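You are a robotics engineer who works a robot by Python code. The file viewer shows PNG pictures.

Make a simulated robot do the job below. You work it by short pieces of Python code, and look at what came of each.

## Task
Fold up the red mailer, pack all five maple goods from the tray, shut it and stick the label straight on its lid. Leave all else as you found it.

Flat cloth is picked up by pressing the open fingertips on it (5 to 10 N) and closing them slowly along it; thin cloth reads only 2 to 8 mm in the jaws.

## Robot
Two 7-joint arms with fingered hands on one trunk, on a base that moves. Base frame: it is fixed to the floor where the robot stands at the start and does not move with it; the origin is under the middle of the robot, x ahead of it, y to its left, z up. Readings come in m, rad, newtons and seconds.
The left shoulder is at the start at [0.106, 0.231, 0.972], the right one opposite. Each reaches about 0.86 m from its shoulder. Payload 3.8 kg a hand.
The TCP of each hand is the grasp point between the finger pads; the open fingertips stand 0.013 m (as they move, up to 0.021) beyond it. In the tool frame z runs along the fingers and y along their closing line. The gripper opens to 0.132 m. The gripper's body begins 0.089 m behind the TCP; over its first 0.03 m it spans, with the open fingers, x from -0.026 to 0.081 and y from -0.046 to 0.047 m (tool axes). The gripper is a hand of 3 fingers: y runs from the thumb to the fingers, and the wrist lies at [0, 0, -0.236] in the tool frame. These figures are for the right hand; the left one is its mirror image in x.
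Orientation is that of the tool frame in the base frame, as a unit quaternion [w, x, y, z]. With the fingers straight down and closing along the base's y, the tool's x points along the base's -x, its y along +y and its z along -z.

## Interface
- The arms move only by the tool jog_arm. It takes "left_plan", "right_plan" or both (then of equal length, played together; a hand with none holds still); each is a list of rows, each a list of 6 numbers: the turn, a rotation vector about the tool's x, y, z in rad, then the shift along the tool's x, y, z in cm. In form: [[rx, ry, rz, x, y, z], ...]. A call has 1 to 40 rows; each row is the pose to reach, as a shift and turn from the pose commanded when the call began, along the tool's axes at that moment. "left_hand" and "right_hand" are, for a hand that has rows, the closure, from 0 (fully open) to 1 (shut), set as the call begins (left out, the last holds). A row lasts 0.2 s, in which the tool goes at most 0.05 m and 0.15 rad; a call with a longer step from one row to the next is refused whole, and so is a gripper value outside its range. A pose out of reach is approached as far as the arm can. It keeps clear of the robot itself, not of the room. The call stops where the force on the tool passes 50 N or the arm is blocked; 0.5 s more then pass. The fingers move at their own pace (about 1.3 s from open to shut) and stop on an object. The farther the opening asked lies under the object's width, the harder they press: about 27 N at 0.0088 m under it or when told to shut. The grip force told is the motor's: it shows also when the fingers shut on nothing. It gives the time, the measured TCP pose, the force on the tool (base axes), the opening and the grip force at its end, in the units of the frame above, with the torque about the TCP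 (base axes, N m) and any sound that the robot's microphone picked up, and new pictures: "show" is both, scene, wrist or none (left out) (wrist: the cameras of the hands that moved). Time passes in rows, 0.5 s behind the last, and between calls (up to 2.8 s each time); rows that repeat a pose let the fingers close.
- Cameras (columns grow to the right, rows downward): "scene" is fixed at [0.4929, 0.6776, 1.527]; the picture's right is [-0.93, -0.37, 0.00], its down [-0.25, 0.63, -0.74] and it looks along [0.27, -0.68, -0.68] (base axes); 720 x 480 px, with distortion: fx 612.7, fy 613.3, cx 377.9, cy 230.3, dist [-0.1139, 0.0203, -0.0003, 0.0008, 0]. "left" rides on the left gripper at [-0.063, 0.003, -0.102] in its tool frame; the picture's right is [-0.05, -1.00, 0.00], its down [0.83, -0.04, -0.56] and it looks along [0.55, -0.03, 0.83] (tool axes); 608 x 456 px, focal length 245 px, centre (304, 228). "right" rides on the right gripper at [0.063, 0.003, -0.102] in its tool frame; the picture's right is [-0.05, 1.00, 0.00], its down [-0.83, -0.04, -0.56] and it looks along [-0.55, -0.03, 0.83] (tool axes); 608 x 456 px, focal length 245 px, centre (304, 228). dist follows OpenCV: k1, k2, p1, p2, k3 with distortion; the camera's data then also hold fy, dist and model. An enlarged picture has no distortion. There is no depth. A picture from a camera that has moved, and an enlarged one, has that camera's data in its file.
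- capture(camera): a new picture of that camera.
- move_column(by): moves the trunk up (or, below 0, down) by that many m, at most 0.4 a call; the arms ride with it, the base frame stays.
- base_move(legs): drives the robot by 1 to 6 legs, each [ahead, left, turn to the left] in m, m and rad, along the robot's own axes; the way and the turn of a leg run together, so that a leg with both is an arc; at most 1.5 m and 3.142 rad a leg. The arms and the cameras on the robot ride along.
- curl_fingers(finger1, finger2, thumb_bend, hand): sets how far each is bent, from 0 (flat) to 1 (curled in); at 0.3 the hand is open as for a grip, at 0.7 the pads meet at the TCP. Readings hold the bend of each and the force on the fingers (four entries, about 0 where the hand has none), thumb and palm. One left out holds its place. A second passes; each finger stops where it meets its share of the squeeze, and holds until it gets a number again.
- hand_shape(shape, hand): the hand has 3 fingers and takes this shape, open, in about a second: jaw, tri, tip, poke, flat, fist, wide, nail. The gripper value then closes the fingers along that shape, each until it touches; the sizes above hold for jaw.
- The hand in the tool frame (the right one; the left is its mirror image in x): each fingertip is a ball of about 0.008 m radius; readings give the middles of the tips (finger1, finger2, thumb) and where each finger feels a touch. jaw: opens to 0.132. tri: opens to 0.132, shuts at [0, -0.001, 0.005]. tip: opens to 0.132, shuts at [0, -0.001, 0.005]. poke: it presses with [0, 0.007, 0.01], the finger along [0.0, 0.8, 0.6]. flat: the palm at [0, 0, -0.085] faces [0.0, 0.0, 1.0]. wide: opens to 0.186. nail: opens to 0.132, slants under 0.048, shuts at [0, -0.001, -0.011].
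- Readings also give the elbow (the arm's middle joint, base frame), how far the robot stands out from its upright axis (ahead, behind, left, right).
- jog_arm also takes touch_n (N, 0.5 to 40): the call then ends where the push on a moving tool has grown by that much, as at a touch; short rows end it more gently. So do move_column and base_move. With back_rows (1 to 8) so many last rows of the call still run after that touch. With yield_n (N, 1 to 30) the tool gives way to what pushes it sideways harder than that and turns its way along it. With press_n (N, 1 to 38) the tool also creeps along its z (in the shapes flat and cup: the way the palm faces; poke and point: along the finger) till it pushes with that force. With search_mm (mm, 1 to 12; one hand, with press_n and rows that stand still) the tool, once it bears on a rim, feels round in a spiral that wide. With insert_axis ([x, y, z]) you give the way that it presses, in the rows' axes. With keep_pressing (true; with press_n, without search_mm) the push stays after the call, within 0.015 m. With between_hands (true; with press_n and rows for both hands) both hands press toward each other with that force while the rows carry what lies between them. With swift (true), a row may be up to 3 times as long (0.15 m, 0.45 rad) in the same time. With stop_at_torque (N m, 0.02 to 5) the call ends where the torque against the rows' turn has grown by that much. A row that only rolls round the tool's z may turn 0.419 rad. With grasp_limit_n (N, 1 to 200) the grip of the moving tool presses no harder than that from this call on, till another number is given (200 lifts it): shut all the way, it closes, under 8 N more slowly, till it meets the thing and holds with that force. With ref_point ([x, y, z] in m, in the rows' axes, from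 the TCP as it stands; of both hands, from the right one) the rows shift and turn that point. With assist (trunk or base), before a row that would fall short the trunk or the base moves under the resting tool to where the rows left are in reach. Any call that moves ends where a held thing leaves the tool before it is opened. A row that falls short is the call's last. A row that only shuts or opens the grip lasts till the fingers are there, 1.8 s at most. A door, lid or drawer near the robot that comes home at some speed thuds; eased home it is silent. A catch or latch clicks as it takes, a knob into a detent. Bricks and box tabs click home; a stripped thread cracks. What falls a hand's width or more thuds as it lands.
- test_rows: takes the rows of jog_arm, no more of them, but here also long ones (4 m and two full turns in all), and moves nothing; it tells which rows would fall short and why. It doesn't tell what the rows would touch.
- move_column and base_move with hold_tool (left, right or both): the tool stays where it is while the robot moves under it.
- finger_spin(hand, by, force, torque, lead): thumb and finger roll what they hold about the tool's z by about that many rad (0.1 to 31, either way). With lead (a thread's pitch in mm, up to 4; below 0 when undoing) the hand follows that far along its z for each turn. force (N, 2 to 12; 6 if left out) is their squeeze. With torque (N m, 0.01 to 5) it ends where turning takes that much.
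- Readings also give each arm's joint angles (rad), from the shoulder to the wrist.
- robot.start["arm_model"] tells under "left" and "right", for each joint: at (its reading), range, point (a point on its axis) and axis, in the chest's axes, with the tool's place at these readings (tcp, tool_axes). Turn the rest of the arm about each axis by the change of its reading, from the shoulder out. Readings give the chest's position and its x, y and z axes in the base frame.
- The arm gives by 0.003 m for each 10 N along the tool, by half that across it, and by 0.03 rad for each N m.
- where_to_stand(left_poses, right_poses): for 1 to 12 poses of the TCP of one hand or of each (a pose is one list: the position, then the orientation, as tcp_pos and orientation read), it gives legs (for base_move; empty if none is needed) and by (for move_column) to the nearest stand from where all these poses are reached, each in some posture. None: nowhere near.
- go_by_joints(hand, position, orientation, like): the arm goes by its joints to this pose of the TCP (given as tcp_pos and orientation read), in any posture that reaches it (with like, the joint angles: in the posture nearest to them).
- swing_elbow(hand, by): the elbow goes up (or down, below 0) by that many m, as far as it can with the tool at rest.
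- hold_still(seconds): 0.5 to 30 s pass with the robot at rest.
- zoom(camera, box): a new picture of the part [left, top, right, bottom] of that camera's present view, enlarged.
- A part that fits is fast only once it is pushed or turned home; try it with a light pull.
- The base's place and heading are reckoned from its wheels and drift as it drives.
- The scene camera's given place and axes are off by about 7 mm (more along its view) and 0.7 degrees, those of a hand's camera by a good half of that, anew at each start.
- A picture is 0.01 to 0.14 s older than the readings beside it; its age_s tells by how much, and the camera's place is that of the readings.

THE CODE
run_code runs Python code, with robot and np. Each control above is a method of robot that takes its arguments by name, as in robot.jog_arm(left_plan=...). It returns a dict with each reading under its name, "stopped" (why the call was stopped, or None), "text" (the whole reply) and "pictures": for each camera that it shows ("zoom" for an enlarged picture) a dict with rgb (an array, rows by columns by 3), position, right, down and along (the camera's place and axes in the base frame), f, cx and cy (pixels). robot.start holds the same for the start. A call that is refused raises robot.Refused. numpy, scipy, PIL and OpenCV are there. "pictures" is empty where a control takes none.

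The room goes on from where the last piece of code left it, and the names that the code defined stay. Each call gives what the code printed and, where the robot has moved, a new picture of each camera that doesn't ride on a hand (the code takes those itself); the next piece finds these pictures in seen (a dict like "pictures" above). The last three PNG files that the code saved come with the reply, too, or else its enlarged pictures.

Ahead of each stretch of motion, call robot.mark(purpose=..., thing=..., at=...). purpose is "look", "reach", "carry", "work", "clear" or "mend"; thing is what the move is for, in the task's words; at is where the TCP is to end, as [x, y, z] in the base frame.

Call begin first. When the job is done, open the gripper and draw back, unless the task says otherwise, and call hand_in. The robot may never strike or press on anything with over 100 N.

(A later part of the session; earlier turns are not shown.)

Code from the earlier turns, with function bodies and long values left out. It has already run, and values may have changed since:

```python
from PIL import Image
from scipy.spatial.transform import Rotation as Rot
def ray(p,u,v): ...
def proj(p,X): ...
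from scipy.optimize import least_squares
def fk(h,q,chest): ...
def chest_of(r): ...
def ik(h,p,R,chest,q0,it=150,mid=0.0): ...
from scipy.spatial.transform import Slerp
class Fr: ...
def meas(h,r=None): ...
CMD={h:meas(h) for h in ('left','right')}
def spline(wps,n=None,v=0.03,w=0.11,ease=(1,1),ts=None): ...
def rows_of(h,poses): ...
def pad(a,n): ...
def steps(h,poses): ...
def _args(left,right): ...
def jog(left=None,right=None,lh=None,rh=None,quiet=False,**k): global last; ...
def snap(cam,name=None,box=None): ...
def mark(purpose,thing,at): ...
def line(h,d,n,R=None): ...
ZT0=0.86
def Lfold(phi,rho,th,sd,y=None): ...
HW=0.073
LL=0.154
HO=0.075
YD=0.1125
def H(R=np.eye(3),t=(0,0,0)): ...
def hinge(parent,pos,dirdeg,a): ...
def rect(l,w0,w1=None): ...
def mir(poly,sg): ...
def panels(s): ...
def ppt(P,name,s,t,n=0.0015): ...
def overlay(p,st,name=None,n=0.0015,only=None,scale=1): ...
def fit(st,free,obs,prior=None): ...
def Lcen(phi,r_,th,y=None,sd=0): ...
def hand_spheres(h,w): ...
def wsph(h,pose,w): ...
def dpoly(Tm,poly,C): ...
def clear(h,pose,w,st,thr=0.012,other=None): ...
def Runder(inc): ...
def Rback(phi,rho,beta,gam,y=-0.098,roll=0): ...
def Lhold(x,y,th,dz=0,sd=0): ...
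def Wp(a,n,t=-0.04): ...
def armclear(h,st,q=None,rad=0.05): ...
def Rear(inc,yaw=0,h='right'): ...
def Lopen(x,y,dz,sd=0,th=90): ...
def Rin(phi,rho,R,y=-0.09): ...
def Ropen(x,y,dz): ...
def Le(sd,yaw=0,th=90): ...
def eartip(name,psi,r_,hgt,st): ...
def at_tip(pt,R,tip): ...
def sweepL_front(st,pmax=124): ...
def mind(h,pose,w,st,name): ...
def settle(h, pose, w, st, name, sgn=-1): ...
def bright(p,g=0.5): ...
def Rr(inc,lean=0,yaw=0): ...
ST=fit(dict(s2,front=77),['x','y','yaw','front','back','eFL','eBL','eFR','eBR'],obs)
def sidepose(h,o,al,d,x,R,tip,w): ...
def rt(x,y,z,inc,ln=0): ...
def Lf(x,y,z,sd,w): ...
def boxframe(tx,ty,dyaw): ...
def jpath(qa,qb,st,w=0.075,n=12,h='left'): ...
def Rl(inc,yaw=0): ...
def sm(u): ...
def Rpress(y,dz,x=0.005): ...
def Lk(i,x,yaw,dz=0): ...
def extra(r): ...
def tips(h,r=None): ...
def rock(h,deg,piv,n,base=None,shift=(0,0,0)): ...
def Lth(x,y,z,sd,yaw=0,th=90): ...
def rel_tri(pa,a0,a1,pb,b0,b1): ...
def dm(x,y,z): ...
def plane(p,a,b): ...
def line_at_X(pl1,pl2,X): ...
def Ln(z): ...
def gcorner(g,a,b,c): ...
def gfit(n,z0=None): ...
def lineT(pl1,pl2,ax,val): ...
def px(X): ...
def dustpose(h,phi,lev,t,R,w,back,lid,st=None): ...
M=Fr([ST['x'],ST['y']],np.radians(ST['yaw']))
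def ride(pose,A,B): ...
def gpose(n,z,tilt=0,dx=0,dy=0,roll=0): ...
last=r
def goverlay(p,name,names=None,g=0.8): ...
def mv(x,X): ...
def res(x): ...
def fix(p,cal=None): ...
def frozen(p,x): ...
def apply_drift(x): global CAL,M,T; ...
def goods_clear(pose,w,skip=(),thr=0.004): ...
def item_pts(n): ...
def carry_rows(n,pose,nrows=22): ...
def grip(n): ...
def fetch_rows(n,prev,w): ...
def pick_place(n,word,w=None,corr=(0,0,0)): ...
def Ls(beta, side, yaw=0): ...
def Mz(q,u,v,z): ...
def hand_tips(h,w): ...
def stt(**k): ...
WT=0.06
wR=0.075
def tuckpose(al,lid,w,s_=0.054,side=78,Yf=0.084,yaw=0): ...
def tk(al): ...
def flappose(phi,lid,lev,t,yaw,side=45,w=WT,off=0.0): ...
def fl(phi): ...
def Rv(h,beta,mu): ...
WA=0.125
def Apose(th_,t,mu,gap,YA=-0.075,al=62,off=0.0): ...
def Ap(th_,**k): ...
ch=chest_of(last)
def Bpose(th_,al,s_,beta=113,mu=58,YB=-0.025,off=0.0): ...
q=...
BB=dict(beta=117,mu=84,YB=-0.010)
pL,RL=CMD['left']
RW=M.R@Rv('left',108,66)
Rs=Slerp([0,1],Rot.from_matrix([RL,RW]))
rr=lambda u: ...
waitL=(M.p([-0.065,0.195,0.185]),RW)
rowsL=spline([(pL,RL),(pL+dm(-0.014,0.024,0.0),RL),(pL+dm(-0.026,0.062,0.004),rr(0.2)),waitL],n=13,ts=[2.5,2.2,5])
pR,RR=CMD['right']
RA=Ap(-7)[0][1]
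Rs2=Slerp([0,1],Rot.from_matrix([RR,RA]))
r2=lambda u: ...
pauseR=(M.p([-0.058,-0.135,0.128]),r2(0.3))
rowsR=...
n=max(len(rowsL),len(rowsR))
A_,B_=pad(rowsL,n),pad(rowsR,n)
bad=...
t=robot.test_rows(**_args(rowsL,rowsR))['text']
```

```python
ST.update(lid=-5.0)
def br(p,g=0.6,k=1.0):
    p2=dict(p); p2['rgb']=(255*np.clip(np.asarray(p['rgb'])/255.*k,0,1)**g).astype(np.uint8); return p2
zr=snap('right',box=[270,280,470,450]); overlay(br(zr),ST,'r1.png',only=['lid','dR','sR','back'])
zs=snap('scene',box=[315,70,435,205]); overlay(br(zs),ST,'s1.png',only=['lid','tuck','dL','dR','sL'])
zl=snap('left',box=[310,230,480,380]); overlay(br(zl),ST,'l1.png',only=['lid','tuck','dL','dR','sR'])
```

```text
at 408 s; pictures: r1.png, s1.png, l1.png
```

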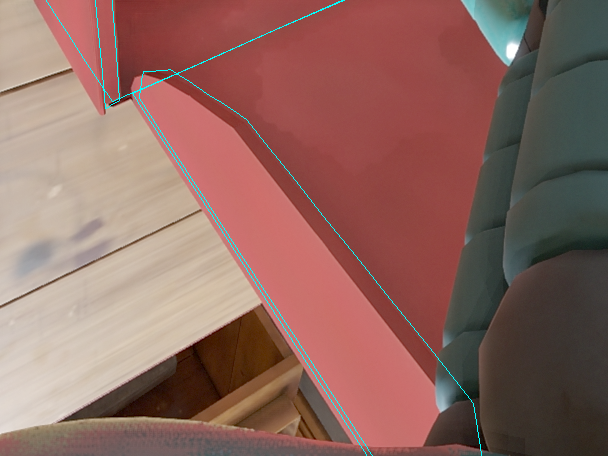

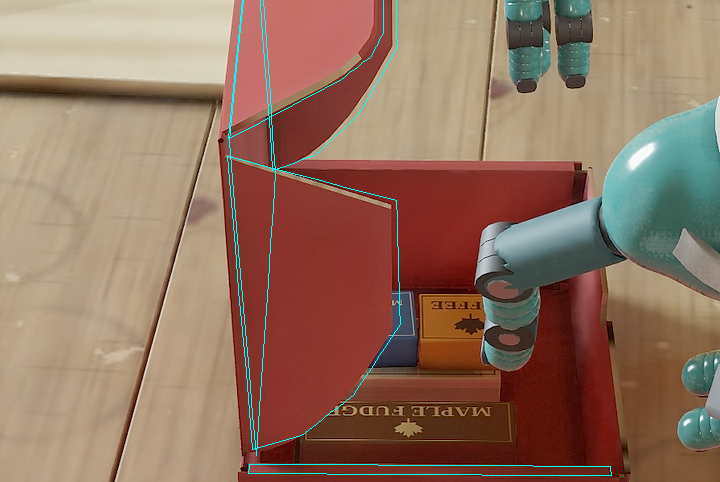

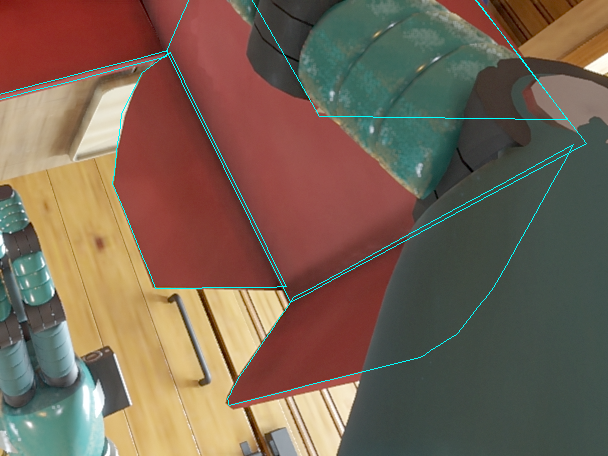

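```python
ST.update(lid=-5.3,dL=88.5)
pR,RR=CMD['right']; a0=Ap(-2.5,off=0.008)[0]; RA=a0[1]
Rs2=Slerp([0,1],Rot.from_matrix([RR,RA])); r2=lambda u: Rs2([u]).as_matrix()[0]
print(np.round(M.inv(a0[0]),3))
wps=[(pR,RR),(M.p([-0.03,-0.178,0.137]),r2(0.36)),(M.p([0.055,-0.172,0.14]),r2(0.82)),(M.p([0.108,-0.135,0.138]),r2(0.97)),a0]
rowsR=spline(wps,n=14,ts=[3.2,4,2.4,2.2])
print(steps('right',rowsR))
bad=[(i,c) for i,x in enumerate(rowsR) for c in clear('right',x,WA,ST,0.007)]; print(bad)
t=robot.test_rows(**_args(None,rowsR))['text']; print(t[:200])
ths=[-2.5,3,10,17,24,31,38,44,50,54.5,57,58]
arc=[Ap(a)[0] for a in ths]
if t.startswith('every') and steps('right',rowsR)[1]<0.15 and not bad:
    r=jog(None,rowsR,rh=1-WA/0.132); print(tips('right'),r['right_finger forces'])
    print(steps('right',arc)); t=robot.test_rows(**_args(None,arc))['text']; print(t[:100])
    if t.startswith('every') and steps('right',arc)[1]<0.15 and np.linalg.norm(r['right_ft_force'])<2:
        mark('work','mailer lid',arc[-1][0])
        r=jog(None,arc,touch_n=7); print(tips('right'),r['right_finger forces'])
        s1=Ap(58)[1]
        pl=snap('left'); overlay(br(pl),s1,'l1.png',only=['lid','tuck','dL','dR','sL','front'])
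        pr=snap('right'); overlay(br(pr),s1,'r1.png',only=['lid','tuck','dL','dR','sR','front'])
        ps=snap('scene',box=[310,70,490,250]); overlay(br(ps),s1,'s1.png',only=['lid','tuck','dL','oL','front'])
```

```text
[ 0.105 -0.077  0.137]
(np.float64(0.030000576055073492), 0.1320534510246778)
[]
every row is in reach
right fingertips at the last pose, as now bent (base frame): [[0.877, -0.147, 1.045], [0.895, -0.132, 1.042], [0.879, -0.143, 0.952]]
t 411.6 stopped: None []
  left at [-0.0643  0.1954  0.1852] z [ 0.28 -0.41 -0.87] off cmd mm [0.7 0.4 0.2] F [ 0.5  0.2 -0.2] T [0.02 0.02 0.01] w 0.06 g 0.1 q [ 2.2   1.97 -1.66  2.37 -1.11  1.04  0.66]
  right at [ 0.1051 -0.0743  0.1397] z [-0.27  0.96  0.02] off cmd mm [0.  2.3 2.3] F [0.9 0.1 0. ] T [ 0.   -0.02  0.  ] w 0.1255 g 0.0 q [ 1.09  0.67 -0.5   1.22  2.45 -1.34 -1.35]
  >> ["right joints allow a turn about the tool's z of: [4.538, -1.745]", 'stops so far: 1']
[[0.0996, -0.0723, 0.2115], [0.1209, -0.065, 0.2082], [0.097, -0.0714, 0.0688]] [0.1, 0.1, 0.0, 0.0, 0.0, 0.0]
(np.float64(0.008526845432339999), 0.119228539662256)
every row is in reach
right fingertips at the last pose, as now bent (base frame): [[0.768, -0.187, 
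t 415.4 stopped: None []
  left at [-0.0643  0.1954  0.1853] z [ 0.28 -0.41 -0.87] off cmd mm [0.7 0.4 0.3] F [-0.7  0.6  0.1] T [ 0.   -0.02 -0.01] w 0.06 g 0.1 q [ 2.19  1.96 -1.66  2.36 -1.11  1.04  0.66]
  right at [ 0.0384 -0.0698  0.1062] z [-0.44  0.79 -0.43] off cmd mm [-0.6  1.7  1.2] F [-0.6  0.1  2.3] T [-0.01  0.17  0.01] w 0.1254 g 0.1 q [ 1.17  0.73 -0.56  1.45  2.11 -1.49 -1.88]
  >> ["right joints allow a turn about the tool's z of: [5.236, -1.222]", 'stops so far: 1']
[[-0.0197, -0.0736, 0.1476], [-0.0068, -0.0578, 0.1596], [0.0865, -0.0675, 0.0535]] [2.2, 0.0, 0.0, 0.0, 0.0, 0.1]
at 415 s; pictures: scene, l1.png, r1.png, s1.png
```

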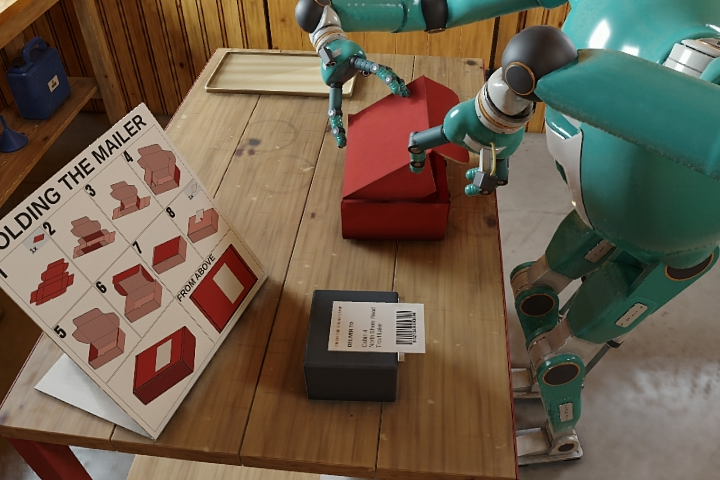

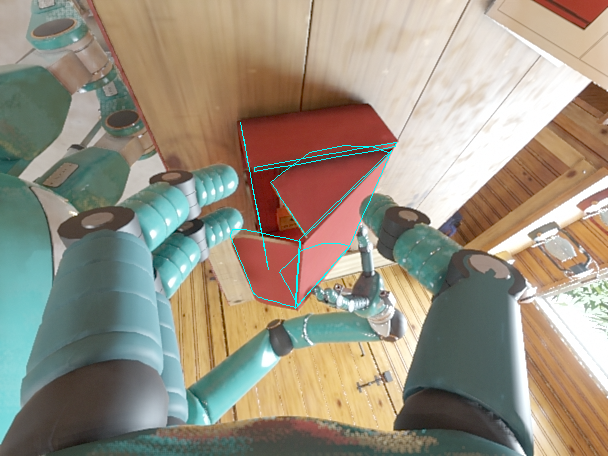

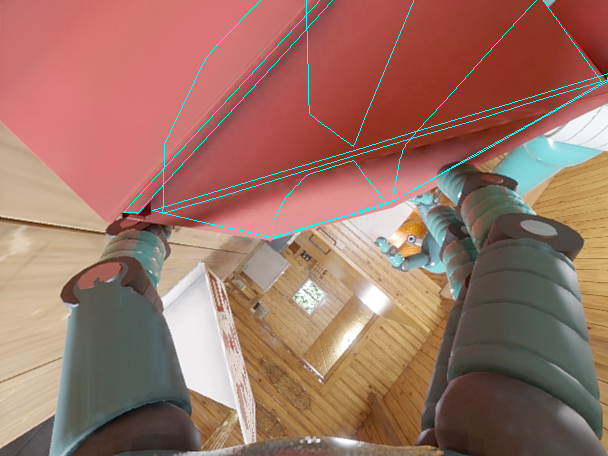

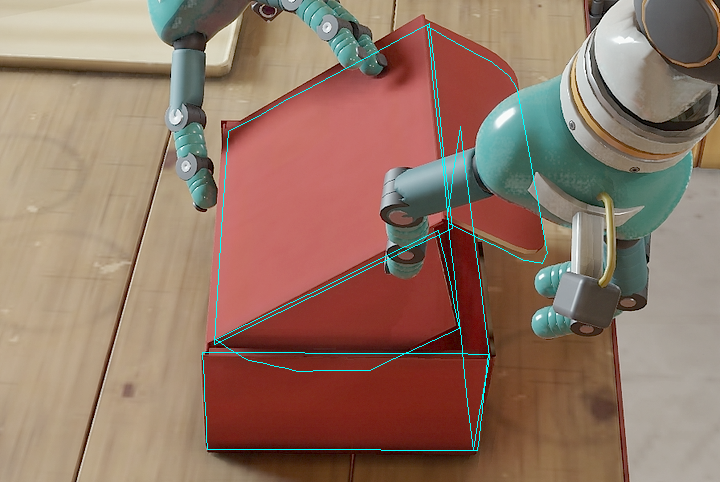

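```python
ST.update(lid=54.3)
zl=snap('left',box=[215,95,415,315]); overlay(br(zl,0.8),ST,'l1.png',only=['lid','tuck','front','base'])
zl2=snap('left',box=[225,150,325,260]); overlay(br(zl2,0.7),ST,'l2.png',only=['lid','tuck','front','base'])
zs=snap('scene',box=[400,120,480,220]); overlay(br(zs),ST,'s1.png',only=['lid','tuck','front'])
```

```text
at 415 s; pictures: l1.png, l2.png, s1.png
```

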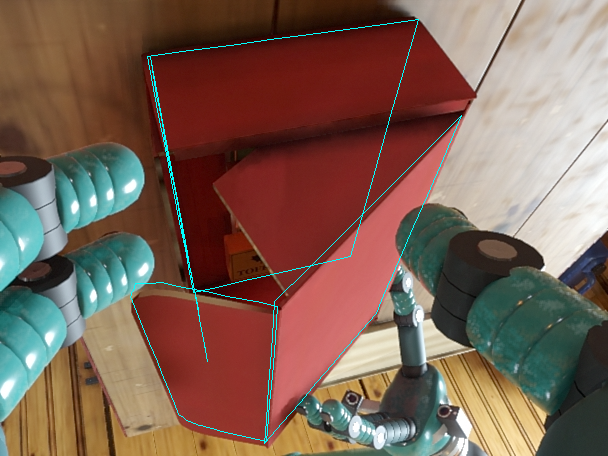

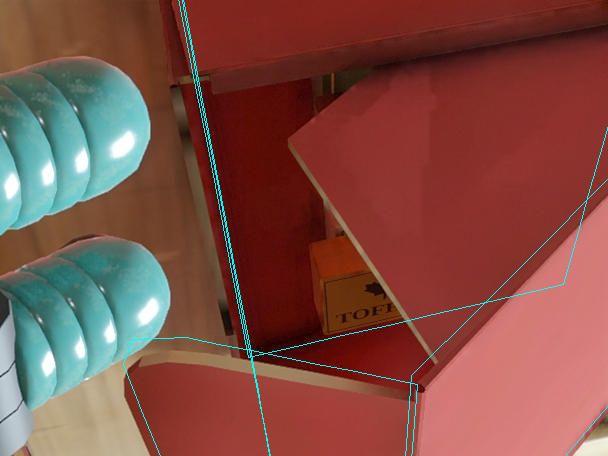

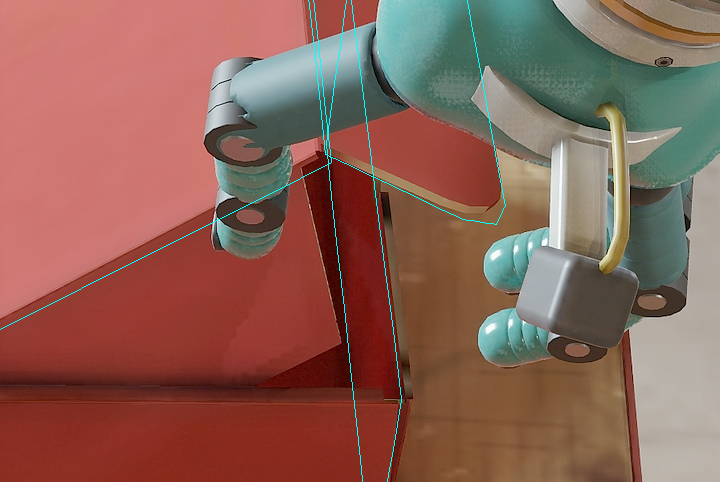

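```python
TH=57.2
pL,RL=CMD['left']; b1=Bpose(TH,62,0.056,off=0.016,**BB)[0]; b2=Bpose(TH,62,0.056,**BB)[0]
Rs=Slerp([0,1],Rot.from_matrix([RL,b1[1]])); rr=lambda u: Rs([u]).as_matrix()[0]
app=spline([(pL,RL),(M.p([-0.078,0.125,0.198]),rr(0.4)),(M.p([-0.086,0.025,0.196]),rr(0.9)),b1,b2],n=11,ts=[2.4,3.2,2.0,1.3])
push=[Bpose(TH,a,np.interp(a,[62,85,108],[0.056,0.051,0.042]),**BB)[0] for a in (68,76,84,92,99,104,107,108)]
rows=app+push
print(steps('left',rows))
bad=[(i,c) for i,x in enumerate(app[:-2]) for c in clear('left',x,WT,ST,0.007,other=(meas('right'),WA))]; print(bad)
for a in (62,84,99,108): po,st=Bpose(TH,a,np.interp(a,[62,85,108],[0.056,0.051,0.042]),**BB); print(a,clear('left',po,WT,st,0.02,other=(meas('right'),WA)))
t=robot.test_rows(**_args(rows,None))['text']; print(t[:400])
if t.startswith('every') and steps('left',rows)[1]<0.15 and not bad:
    mark('work','mailer tuck flap',rows[-1][0])
    r=jog(rows,None); print(tips('left'),r['left_finger forces'],tips('right'),r['right_finger forces'])
    s1=Bpose(TH,106,0.042,**BB)[1]
    pl=snap('left'); overlay(br(pl),s1,'l1.png',only=['lid','tuck','front'])
    pr=snap('right'); overlay(br(pr),s1,'r1.png',only=['lid','tuck','front'])
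    ps=snap('scene',box=[380,100,480,220]); overlay(br(ps),s1,'s1.png',only=['lid','tuck','front'])
```

```text
(np.float64(0.03235443403374487), 0.056970025324403754)
[]
62 [('lid', 'th_tip', 12), ('tuck', 'f1_tip', 0)]
84 [('lid', 'th_tip', 7), ('tuck', 'f1_tip', 0)]
99 [('lid', 'th_tip', 11), ('tuck', 'f1_tip', 0), ('HAND', 'th_d', 'f2_tip', 22)]
108 [('lid', 'th_tip', 14), ('tuck', 'f1_tip', 0), ('HAND', 'th_d', 'f2_tip', 21)]
left hand would fall short: row 7, 8, 9, 10, 11, 12, 13, 14, 15, 16, 17, 18, 19 (row 7: joint 2 at its end (1 is at the shoulder); short by 0.013 m and 0.017 rad; another posture of the arm reaches the last pose; with assist the robot looks for a place from which the rows are in reach)
left fingertips at the last pose, as now bent (base frame): [[0.694, -0.145, 0.982], [0.701, -0.168, 0.984], [0.7
at 415 s; pictures: scene
```

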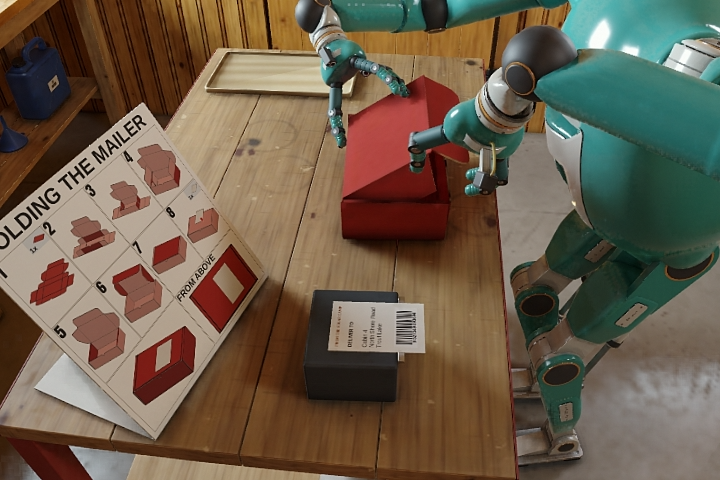

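```python
def Brows(BB,bmid,mumid,xm,TH=57.2,b_start=None):
    bs=BB['beta'] if b_start is None else b_start
    B0=dict(BB,beta=bs)
    b1=Bpose(TH,62,0.056,off=0.016,**B0)[0]; b2=Bpose(TH,62,0.056,**B0)[0]; yb=BB['YB']
    app=spline([(pL,RL),(M.p([xm,0.6*0.195+0.4*yb,0.198]),M.R@Rv('left',bmid,(66+mumid)/2)),(M.p([xm-0.012,yb+0.035,0.196]),M.R@Rv('left',(bmid+bs)/2,mumid)),b1,b2],n=11,ts=[2.4,3.2,2.0,1.3])
    push=[Bpose(TH,a,np.interp(a,[62,85,108],[0.056,0.051,0.042]),**dict(BB,beta=np.interp(a,[62,84],[bs,BB['beta']])))[0] for a in (68,76,84,92,99,104,107,108)]
    low=[Bpose(t_,106,0.041,**BB)[0] for t_ in (61,65,69)]
    return app,push,low
for BBx,bm,mm,xm,bs in ((dict(beta=117,mu=84,YB=-0.01),104,84,-0.065,113),(dict(beta=115,mu=90,YB=-0.01),102,90,-0.06,111),(dict(beta=115,mu=98,YB=-0.005),100,98,-0.06,111),(dict(beta=115,mu=75,YB=-0.01),100,75,-0.06,111),(dict(beta=114,mu=105,YB=0.01),100,105,-0.06,110),(dict(beta=114,mu=84,YB=0.015),100,84,-0.06,110)):
    app,push,low=Brows(BBx,bm,mm,xm,b_start=bs); rows=app+push+low
    _,_,pt,_=fk('left',last['left_joint angles'],chest_of(last))
    dmin=min(np.linalg.norm(p-R[:,2]*0.236-pt[1]) for p,R in rows)
    print(BBx,round(dmin,3),robot.test_rows(**_args(rows,None))['text'].split('\n')[0][:260])
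```

```text
{'beta': 117, 'mu': 84, 'YB': -0.01} 0.27 every row is in reach
{'beta': 115, 'mu': 90, 'YB': -0.01} 0.278 every row is in reach
{'beta': 115, 'mu': 98, 'YB': -0.005} 0.288 every row is in reach
{'beta': 115, 'mu': 75, 'YB': -0.01} 0.258 every row is in reach
{'beta': 114, 'mu': 105, 'YB': 0.01} 0.287 every row is in reach
{'beta': 114, 'mu': 84, 'YB': 0.015} 0.267 every row is in reach
at 415 s; pictures: scene
```

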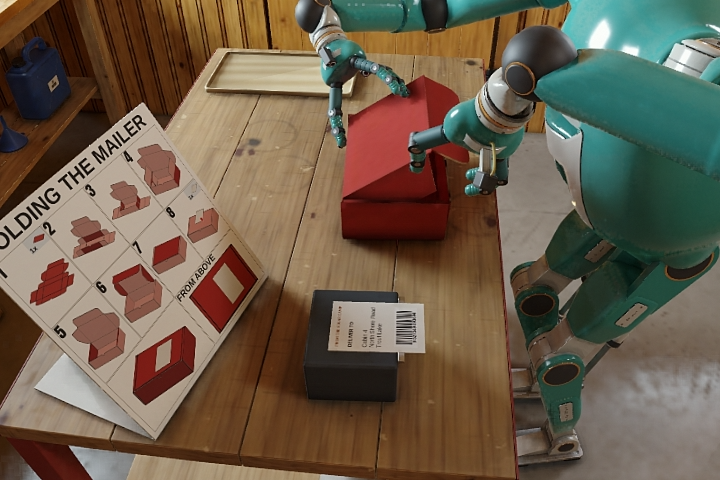

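```python
BB=dict(beta=116,mu=90,YB=-0.01)
app,push,low=Brows(BB,102,90,-0.06,b_start=112); rows=app+push
print(steps('left',rows))
bad=[(i,c) for i,x in enumerate(app[:-2]) for c in clear('left',x,WT,ST,0.007,other=(meas('right'),WA))]; print(bad)
for a,po in zip((68,76,84,92,99,104,107,108),push): print(a,clear('left',po,WT,stt(tuck=a,lid=54.25),0.02,other=(meas('right'),WA)))
t=robot.test_rows(**_args(rows+low,None))['text']; print(t[:40])
if t.startswith('every') and steps('left',rows)[1]<0.15 and not bad:
    mark('work','mailer tuck flap',rows[-1][0])
    r=jog(rows,None); print(tips('left'),r['left_finger forces'],tips('right'),r['right_finger forces'])
    s1=Bpose(TH,106,0.042,**BB)[1]
    pl=snap('left'); overlay(br(pl),s1,'l1.png',only=['lid','tuck','front'])
    pr=snap('right'); overlay(br(pr),s1,'r1.png',only=['lid','tuck','front'])
    ps=snap('scene',box=[380,100,480,220]); overlay(br(ps),s1,'s1.png',only=['lid','tuck','front'])
```

```text
(np.float64(0.03244228470937409), 0.09499361821621398)
[]
68 [('lid', 'th_tip', 7), ('tuck', 'f2_tip', 0)]
76 [('lid', 'th_tip', 6), ('tuck', 'f2_tip', 0)]
84 [('lid', 'th_tip', 6), ('tuck', 'f2_tip', 0)]
92 [('lid', 'th_tip', 7), ('tuck', 'f2_tip', 0)]
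99 [('lid', 'th_tip', 9), ('tuck', 'f2_tip', 0)]
104 [('lid', 'th_tip', 11), ('tuck', 'f2_tip', 0)]
107 [('lid', 'th_tip', 12), ('tuck', 'f2_tip', 0)]
108 [('lid', 'th_tip', 13), ('tuck', 'f2_tip', 0), ('HAND', 'th_d', 'f2_tip', 20)]
every row is in reach
left fingertips at
t 419.6 stopped: None []
  left at [-0.0425 -0.0207  0.1405] z [ 0.44  0.   -0.9 ] off cmd mm [-0.8  1.3 -1.8] F [-3.8  1.2  1.2] T [-0.01  0.14 -0.01] w 0.0595 g 0.1 q [ 2.49  0.83 -1.75  2.32 -1.63  1.18  1.95]
  right at [ 0.041  -0.0695  0.1056] z [-0.44  0.79 -0.43] off cmd mm [2.1 2.  0.6] F [ 3.2 -2.2 -0.1] T [-0.04 -0.02 -0.03] w 0.1249 g 0.1 q [ 1.18  0.74 -0.56  1.46  2.11 -1.49 -1.87]
  >> ["left joints allow a turn about the tool's z of: [4.887, -1.047]", 'stops so far: 1']
[[-0.0746, -0.0082, 0.1197], [-0.0741, -0.0324, 0.1192], [-0.0053, -0.0202, 0.1543]] [1.5, 2.2, 0.1, 0.0, 0.1, 0.0] [[-0.0172, -0.0734, 0.1467], [-0.0044, -0.0576, 0.1587], [0.0916, -0.067, 0.0518]] [0.8, 0.1, 0.0, 0.0, 2.4, 0.1]
at 420 s; pictures: scene, l1.png, r1.png, s1.png
```

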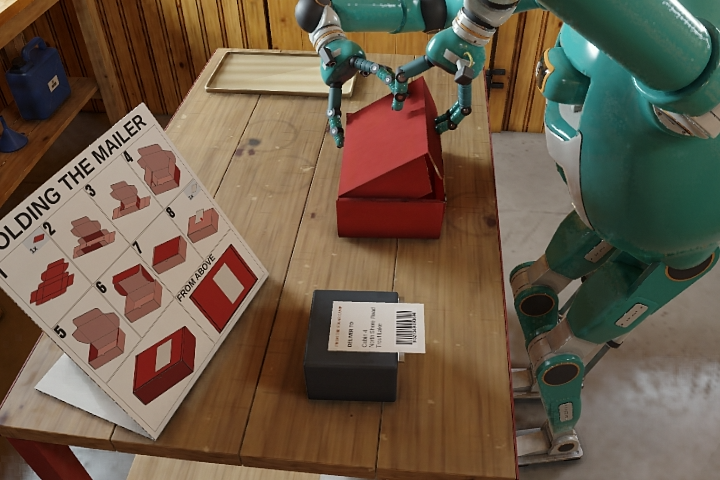

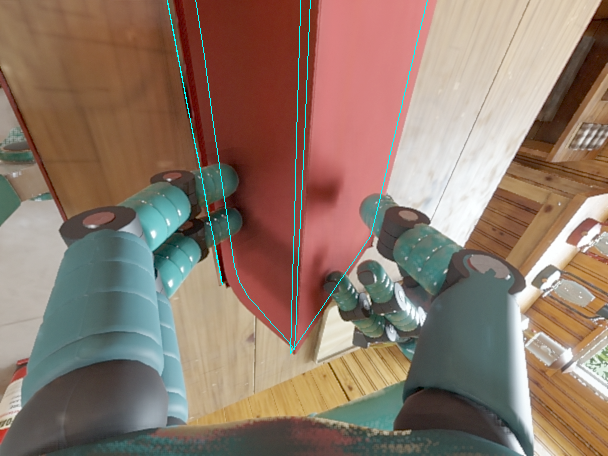

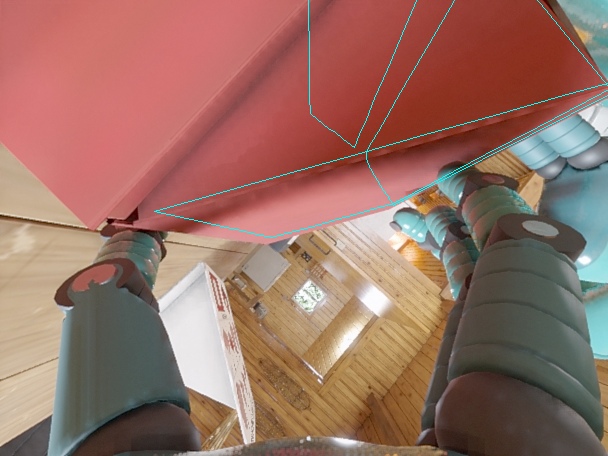

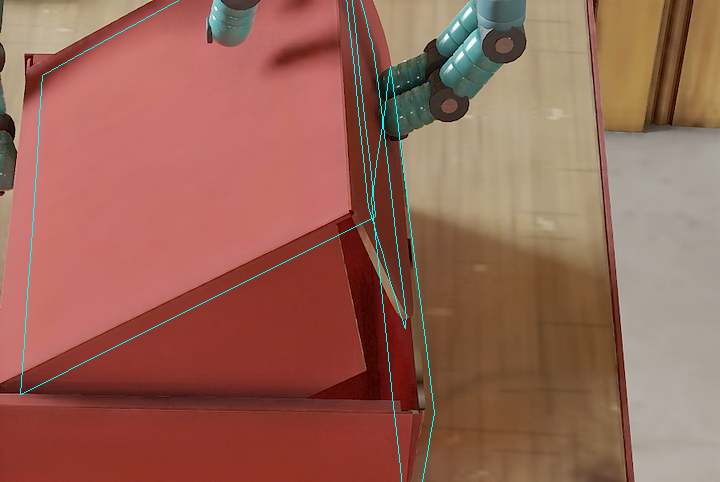

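```python
za=snap('scene',box=[325,130,455,245]); Image.fromarray(br(za)['rgb']).save('s1.png')
zl=snap('left',box=[150,0,350,150]); Image.fromarray(br(zl,0.55)['rgb']).save('l1.png')
zl2=snap('left',box=[180,220,380,370]); Image.fromarray(br(zl2,0.55)['rgb']).save('l2.png')
```

```text
at 420 s; pictures: s1.png, l1.png, l2.png
```

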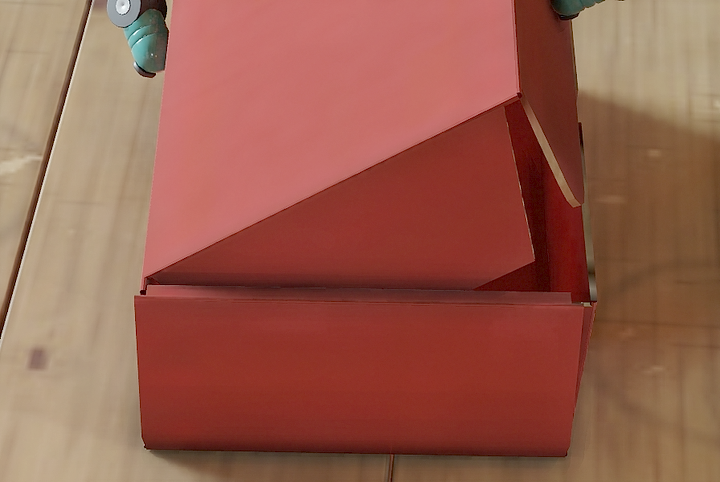

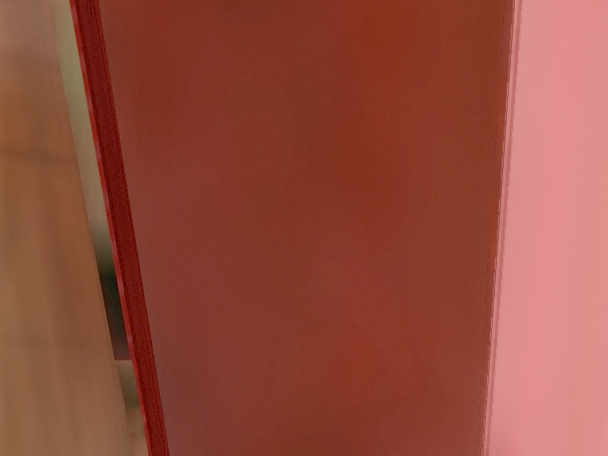

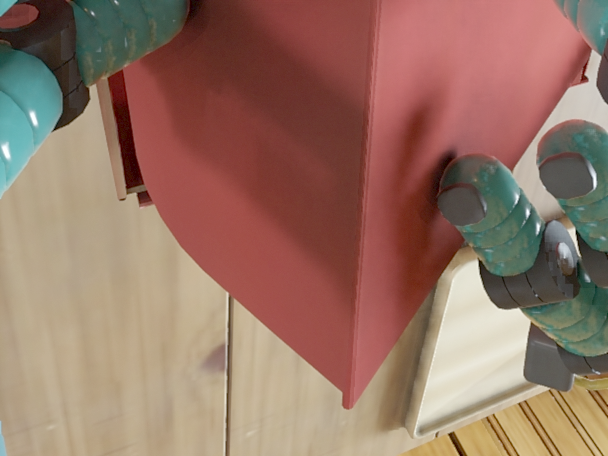

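```python
def linefit(st,free,pts,lines,prior=None):
    # pts as in fit; lines: (pic,u,v,panel,(s,t,n),(s,t,n))
    def res(x):
        s=dict(st); s.update(zip(free,x)); P=panels(s); out=[]
        for p,u,v,pn,*c in pts:
            q=fix(p); X=ppt(P,pn,*c); out+=list((proj(q,X)[0]-[u,v])/p['f']*np.linalg.norm(X-q['position'])*1000)
        for p,u,v,pn,a,b in lines:
            o,d=ray(fix(p),u,v); A=ppt(P,pn,*a); Bq=ppt(P,pn,*b); n=np.cross(d,Bq-A); n/=np.linalg.norm(n); out.append(1000*(A-o)@n)
        if prior: out+=list(prior(s,P))
        return np.array(out)
    r=least_squares(res,[st[k] for k in free],x_scale=[0.001 if k in 'xyz' else 1 for k in free],loss='soft_l1'); s=dict(st); s.update(zip(free,map(float,r.x)))
    print({k:round(s[k],4 if k in 'xyz' else 1) for k in free},'res mm',np.round(r.fun,1)); return s
pts=[(za,145,448,'oL',0,0.0808,-0.0015),(za,568,456,'oL',0,-0.0808,-0.0015),(za,135,296,'oL',HO,0.0808,-0.0015),(za,583,306,'oL',HO,-0.0808,-0.0015),(za,520,93,'lid',LL,YD,-0.0015),(zl2,348,409,'lid',LL,-YD,-0.0015),(zl2,121,200,'front',HW,0.1218,-0.0015)]
P_=panels(ST); print(np.round(M.inv(ppt(P_,'oL',0,0.0808,-0.0015)),4),np.round(M.inv(ppt(P_,'front',HW,0.1218,-0.0015)),4))
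```

```text
[-0.0808  0.125   0.0015] [-0.0848 -0.1218  0.0743]
at 420 s; pictures: none, as the robot has not moved
```

```python
pts=[(za,145,448,'oL',0,-0.0808,-0.0015),(za,568,456,'oL',0,0.0808,-0.0015),(za,135,296,'oL',HO,-0.0808,-0.0015),(za,583,306,'oL',HO,0.0808,-0.0015),(za,520,93,'lid',LL,YD,-0.0015),(zl2,348,409,'lid',LL,-YD,-0.0015),(zl2,121,200,'front',HW,0.1218,-0.0015)]
fe=((HW,-0.1,0.0015),(HW,0.1,0.0015)); te=((0.068,-0.08,-0.0015),(0.068,0.08,-0.0015)); ce=((LL,-0.1,-0.0015),(LL,0.1,-0.0015))
lines=[(zl,70,0,'front',*fe),(zl,148,455,'front',*fe),(zl,104,0,'tuck',*te),(zl,170,455,'tuck',*te),(zl2,124,75,'tuck',*te),(zl,518,0,'lid',*ce),(zl,486,455,'lid',*ce),(za,583,200,'tuck',*te)]
S2=linefit(stt(tuck=103),['x','y','yaw','lid','tuck','front','back'],pts,lines)
print(M.inv(np.array([S2['x'],S2['y'],ZT0])),S2['yaw']-ST['yaw'])
P_=panels(S2); M2=Fr(np.array([S2['x'],S2['y']]),np.radians(S2['yaw']))
for nm,c in (('tuck',(0.068,0,-0.0015)),('front',(HW,0,0.0015)),('lid',(0,0,0)),('lid',(LL,0,0))): print(nm,np.round(M2.inv(ppt(P_,nm,*c)),4))
for h in ('left','right'):
    p,R=meas(h); 
    for t_ in last[h+'_fingertips']:
        c=(p+R@np.array(t_))[None]; print(h,{k:round(float(dpoly(*P_[k],c)[0]-0.008)*1000,1) for k in ('tuck','lid','back')})
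```

```text
{'x': 0.7661, 'y': -0.1121, 'yaw': 19.4, 'lid': 54.9, 'tuck': 99.8, 'front': 84.7, 'back': 93.2} res mm [-0.8  0.1  0.4  0.2 -0.2 -0.   0.4 -0.6  1.4  0.5  0.1 -0.2 -1.5  0.8 -0.8 -0.5  0.3  0.5  0.2  0.5  0.2 -1.4]
[ 0.0049 -0.0031  0.    ] -1.1404956138642817
tuck [-0.0824  0.      0.0947]
front [-0.0847  0.      0.0743]
lid [ 0.0753 -0.      0.0759]
lid [-0.0555  0.      0.1572]
left {'tuck': -1.4, 'lid': 35.0, 'back': 151.4}
left {'tuck': -2.5, 'lid': 34.9, 'back': 150.3}
left {'tuck': 36.3, 'lid': 12.1, 'back': 106.7}
right {'tuck': 26.8, 'lid': -0.1, 'back': 110.2}
right {'tuck': 37.9, 'lid': 16.8, 'back': 108.6}
right {'tuck': 163.0, 'lid': 18.5, 'back': 1.7}
at 420 s; pictures: none, as the robot has not moved
```

```python
Mold,STold=M,dict(ST)
rR=[Ap(a)[0] for a in (58,58.5,60,62.5,65,67.5,69.3,70,71,73,75)]
M=M2; ST=dict(S2)
ref=Bpose(58.1,100,0.0438,**BB)[0][0]; pc,Rc=CMD['left']
seq=[(58.1,102.5,0.0438),(58.6,105,0.0438),(60.1,105.5,0.0435),(62.6,105.5,0.043),(65.1,105.3,0.0425),(67.6,104.7,0.042),(69.4,104,0.0415)]
rL=[(pc+Bpose(a,b,c,**BB)[0][0]-ref,Rc) for a,b,c in seq]
rL+=[(rL[-1][0]+dm(*d),Rc) for d in ((-0.004,0,0.0),(-0.010,0.001,0.003),(-0.015,0.004,0.010),(-0.017,0.01,0.02))]
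print([np.round(M.inv(p+R@hand_tips('left',WT)[0]),4).tolist() for p,R in rL])
print(steps('left',rL),steps('right',rR))
print(clear('left',rL[6],WT,stt(lid=66.2,tuck=104),0.02,other=(rR[6],WA)))
t=robot.test_rows(**_args(rL,rR))['text']; print(t[:300])
if t.startswith('every'):
    mark('work','mailer lid',rR[-1][0])
    r=jog(rL,rR); print(tips('left'),r['left_finger forces'],tips('right'),r['right_finger forces'])
    s1=stt(lid=72,tuck=97)
    pl=snap('left'); overlay(br(pl),s1,'l1.png',only=['lid','front'])
    ps=snap('scene',box=[325,100,475,245]); overlay(br(ps),s1,'s1.png',only=['lid','front'])
```

```text
[[-0.0768, -0.0085, 0.1201], [-0.0755, -0.0085, 0.1178], [-0.0761, -0.0085, 0.1139], [-0.0775, -0.0085, 0.1076], [-0.0787, -0.0085, 0.1014], [-0.08, -0.0085, 0.0952], [-0.0809, -0.0085, 0.0909], [-0.0849, -0.0085, 0.0909], [-0.0909, -0.0075, 0.0939], [-0.0959, -0.0045, 0.1009], [-0.0979, 0.0015, 0.1109]]
(np.float64(0.011832159566199237), 0.0) (np.float64(0.0030333737635861936), 0.03343423812932616)
[('front', 'f1_tip', 9), ('lid', 'th_tip', 5), ('tuck', 'f2_tip', -2), ('HAND', 'th_d', 'f2_tip', 23)]
every row is in reach
left fingertips at the last pose, as now bent (base frame): [[0.673, -0.142, 0.971], [0.681, -0.165, 0.971], [0.741, -0.13, 1.006]]
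right fingertips at the last pose, as now bent (base frame): [[0.753, -0.193, 0.976], [0.756, -0.174, 0.99], [0.87, -0.142, 0.907]]
t 422.3 stopped: None []
  left at [-0.066  -0.0084  0.1324] z [ 0.44  0.01 -0.9 ] off cmd mm [-0.3  1.4  0.3] F [-0.2  0.2 -0.2] T [0.01 0.01 0.01] w 0.0595 g 0.2 q [ 2.46  0.84 -1.75  2.4  -1.68  1.19  2.03]
  right at [ 0.0261 -0.0671  0.0902] z [-0.38  0.74 -0.56] off cmd mm [-1.   0.1  2.2] F [0.9 0.8 3. ] T [0.03 0.16 0.02] w 0.1256 g 0.0 q [ 1.16  0.78 -0.59  1.6   1.97 -1.43 -1.95]
  >> ["left joints allow a turn about the tool's z of: [5.061, -0.873]", "right joints allow a turn about the tool's z of: [5.411, -1.047]", 'stops so far: 1']
[[-0.0983, 0.0033, 0.1114], [-0.0965, -0.0208, 0.1104], [-0.0289, -0.0071, 0.1463]] [0.0, 0.0, 0.0, 0.0, 0.1, 0.0] [[-0.0413, -0.0731, 0.1184], [-0.0305, -0.0561, 0.1315], [0.0835, -0.0616, 0.0497]] [3.0, 0.0, 0.1, 0.0, 0.6, 0.0]
at 422 s; pictures: scene, l1.png, s1.png
```

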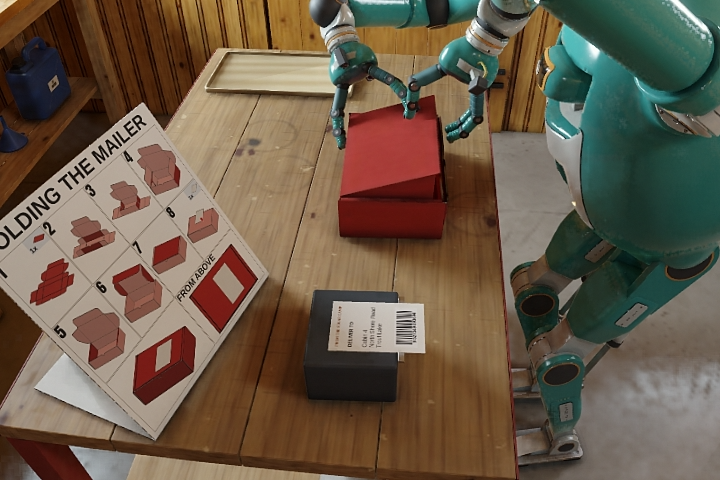

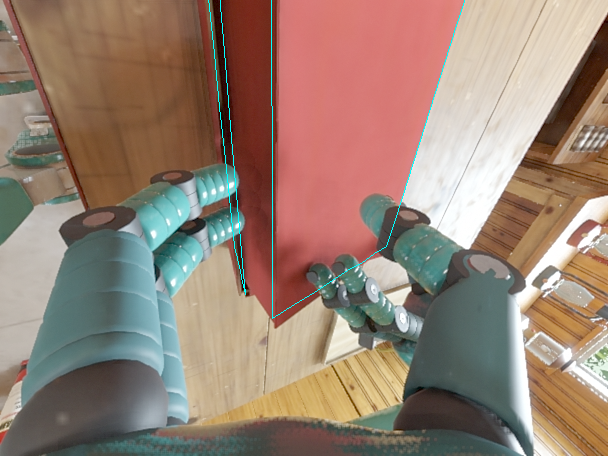

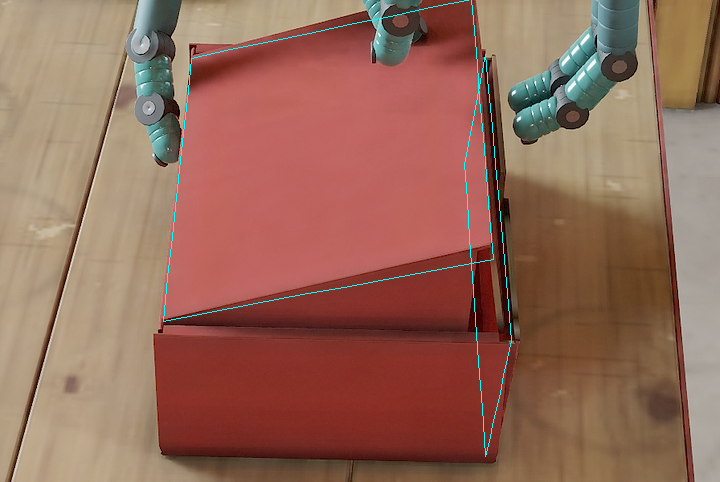

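```python
Mn,STn=M,dict(ST); M,ST=Mold,dict(STold)
rR=[Apose(a,0.118,np.interp(a,[75,93],[41.7,44]),np.interp(a,[75,80],[0.002,0.006]))[0] for a in (77,80,83,86,88.5,90.5,92,93)]
M,ST=Mn,STn
for x in rR[-3:]: print(np.round(M.inv(x[0]+x[1]@hand_tips('right',WA)[0]),4),np.round(M.inv(x[0]+x[1]@hand_tips('right',WA)[2]),4),clear('right',x,WA,stt(lid=87,tuck=90),0.008))
pL,RL=CMD['left']
wL=(M.p([-0.055,0.20,0.16]),M.R@Rv('left',120,80))
rL=spline([(pL,RL),(M.p([-0.062,0.05,0.152]),M.R@Rv('left',112,90)),wL],n=11,ts=[1,2])
print(steps('left',rL),steps('right',rR))
t=robot.test_rows(**_args(rL,rR))['text']; print(t[:300])
```

```text
[-0.0459 -0.0729  0.0844] [ 0.0892 -0.0622  0.0436] [('back', 'th_tip', 3), ('lid', 'f1_tip', 0), ('sR', 'th_p', 8)]
[-0.0461 -0.0729  0.0813] [ 0.0893 -0.0622  0.0414] [('back', 'th_m', 2), ('lid', 'f1_tip', -3), ('dR', 'th_p', 8), ('sR', 'th_p', 6), ('iR', 'th_p', 7)]
[-0.0462 -0.0729  0.0792] [ 0.0894 -0.0622  0.0399] [('back', 'th_m', 2), ('lid', 'f1_tip', -5), ('dR', 'th_p', 7), ('oR', 'th_p', 7), ('sR', 'th_p', 5), ('iR', 'th_p', 6)]
(np.float64(0.025445373486674274), 0.03692585018783472) (np.float64(0.004327473019892254), 0.07041045545938564)
left hand would fall short: row 7, 8, 9, 10, 11 (row 7: joint 1, 4 at its end (1 is at the shoulder); short by 0.026 m and 0.035 rad; another posture of the arm reaches the last pose; with assist the robot looks for a place from which the rows are in reach)
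left fingertips at the last pose, as now b
at 422 s; pictures: scene
```

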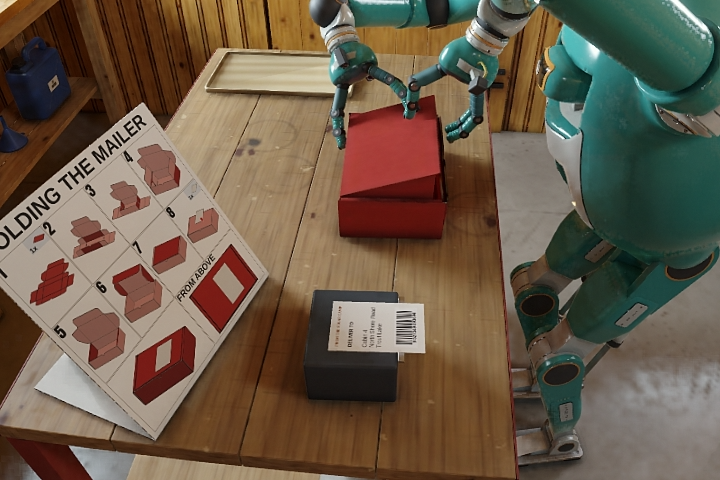

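```python
wL=(M.p([-0.005,0.29,0.165]),M.R@Rv('left',118,84))
rL=spline([(pL,RL),(M.p([-0.05,0.05,0.153]),M.R@Rv('left',110,90)),(M.p([-0.02,0.17,0.165]),M.R@Rv('left',110,86)),wL],n=12,ts=[1.6,2.6,2.6])
print(steps('left',rL),[(i,c) for i,x in enumerate(rL) for c in clear('left',x,WT,stt(lid=72,tuck=97),0.012,other=(pad(rR,12)[i],WA))])
t=robot.test_rows(**_args(rL,rR))['text']; print(t[:300])
if t.startswith('every'):
    mark('work','mailer lid',rR[-1][0])
    r=jog(rL,rR); print(tips('right'),r['right_finger forces'])
    s1=stt(lid=87,tuck=90)
    pl=snap('left'); overlay(br(pl),s1,'l1.png',only=['lid','front'])
    ps=snap('scene',box=[325,100,475,245]); overlay(br(ps),s1,'s1.png',only=['lid','front'])
```

```text
(np.float64(0.0339570915007513), 0.04461322688369582) [(1, ('tuck', 'f2_tip', 11))]
every row is in reach
left fingertips at the last pose, as now bent (base frame): [[0.633, 0.162, 1.002], [0.641, 0.139, 1.004], [0.7, 0.172, 1.04]]
right fingertips at the last pose, as now bent (base frame): [[0.745, -0.196, 0.94], [0.746, -0.177, 0.955], [0.87, -0.14, 0.9]]
t 425.1 stopped: None []
  left at [-0.0046  0.2915  0.166 ] z [ 0.46 -0.11 -0.88] off cmd mm [0.4 1.5 1. ] F [-0.  -0.6  0.8] T [ 0.02 -0.01 -0.02] w 0.0595 g 0.1 q [ 2.23  1.92 -1.81  2.25 -1.52  1.04  0.68]
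  right at [ 0.0231 -0.066   0.0668] z [-0.25  0.72 -0.65] off cmd mm [-1.   0.7  0.1] F [-0.7  1.3  2.1] T [ 0.    0.06 -0.01] w 0.124 g 0.1 q [ 1.11  0.81 -0.6   1.74  1.81 -1.34 -2.01]
  >> ["left joints allow a turn about the tool's z of: [3.665, -2.269]", "right joints allow a turn about the tool's z of: [5.585, -0.873]", 'stops so far: 1']
[[-0.0461, -0.0722, 0.0789], [-0.0414, -0.0549, 0.0941], [0.089, -0.0615, 0.0402]] [1.4, 0.1, 0.1, 0.1, 0.0, 0.1]
at 425 s; pictures: scene, l1.png, s1.png
```

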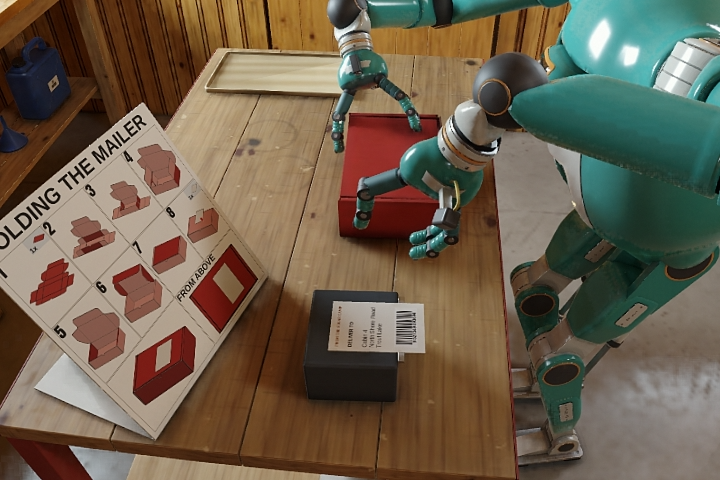

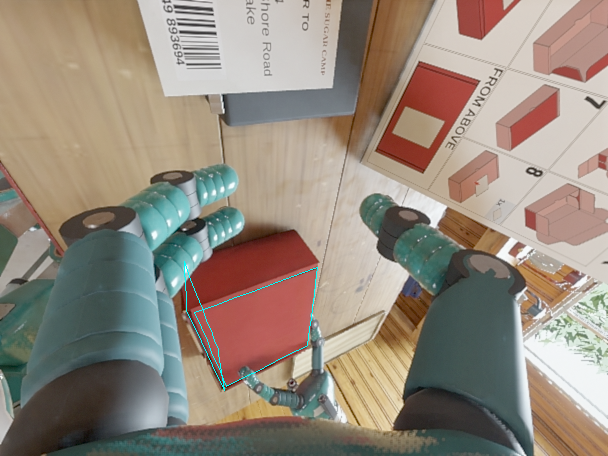

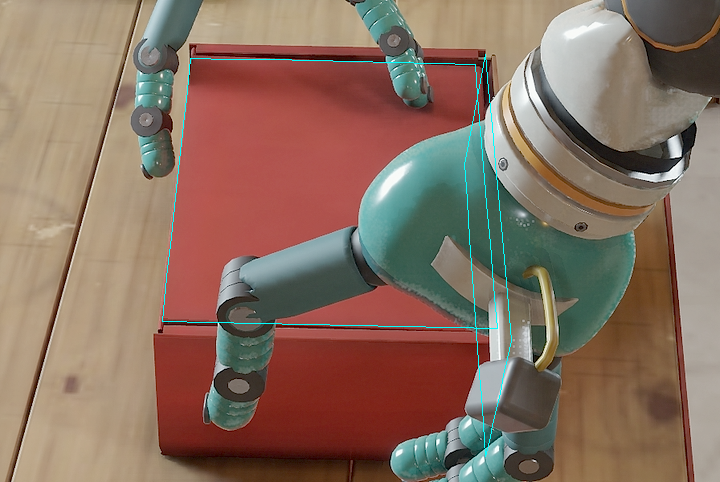

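```python
LB1=snap('left',box=[120,0,400,140]); Image.fromarray(np.asarray(LB1['rgb'])).save('l2.png')
LS1=snap('scene',box=[315,290,435,365]); Image.fromarray(np.asarray(LS1['rgb'])).save('s2.png')
pR,RR=CMD['right']; RT=M.R@Rv('right',84,52)
Rs2=Slerp([0,1],Rot.from_matrix([RR,RT])); r2=lambda u: Rs2([u]).as_matrix()[0]
rR=spline([(pR,RR),(pR+dm(0.002,0,0.012),RR),(pR+dm(0.008,-0.008,0.045),r2(0.35)),(M.p([0.05,-0.10,0.15]),RT)],n=8,ts=[2,2,2.6])
print(steps('right',rR),[(i,c) for i,x in enumerate(rR) for c in clear('right',x,WA,stt(lid=87,tuck=90),0.004)])
t=robot.test_rows(**_args(None,rR))['text']; print(t[:100])
if t.startswith('every'):
    mark('clear','mailer lid',rR[-1][0])
    r=jog(None,rR)
    s1=stt(lid=87,tuck=90)
    ps=snap('scene',box=[325,100,475,245]); overlay(br(ps),s1,'s1.png',only=['lid','front'])
```

```text
(np.float64(0.018438843176084362), 0.06914746558537119) [(0, ('back', 'th_m', 2)), (0, ('lid', 'f1_tip', -4)), (1, ('lid', 'f1_tip', 2))]
every row is in reach
right fingertips at the last pose, as now bent (base frame): [[0.781, -0.219, 
t 427.0 stopped: None []
  left at [-0.0046  0.2911  0.166 ] z [ 0.46 -0.11 -0.88] off cmd mm [0.4 1.1 1. ] F [-0.1 -0.1 -0.4] T [ 0.01  0.02 -0.01] w 0.0595 g 0.1 q [ 2.24  1.93 -1.8   2.25 -1.52  1.05  0.69]
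  right at [ 0.049  -0.0988  0.1514] z [-0.08  0.62 -0.78] off cmd mm [-1.   1.2  1.4] F [0.1 0.5 0.6] T [ 0.01  0.02 -0.01] w 0.124 g 0.1 q [ 1.32  0.94 -0.57  1.83  1.77 -1.45 -1.94]
  >> ["right joints allow a turn about the tool's z of: [5.061, -1.047]", 'stops so far: 1']
at 427 s; pictures: scene, l2.png, s2.png, s1.png
```

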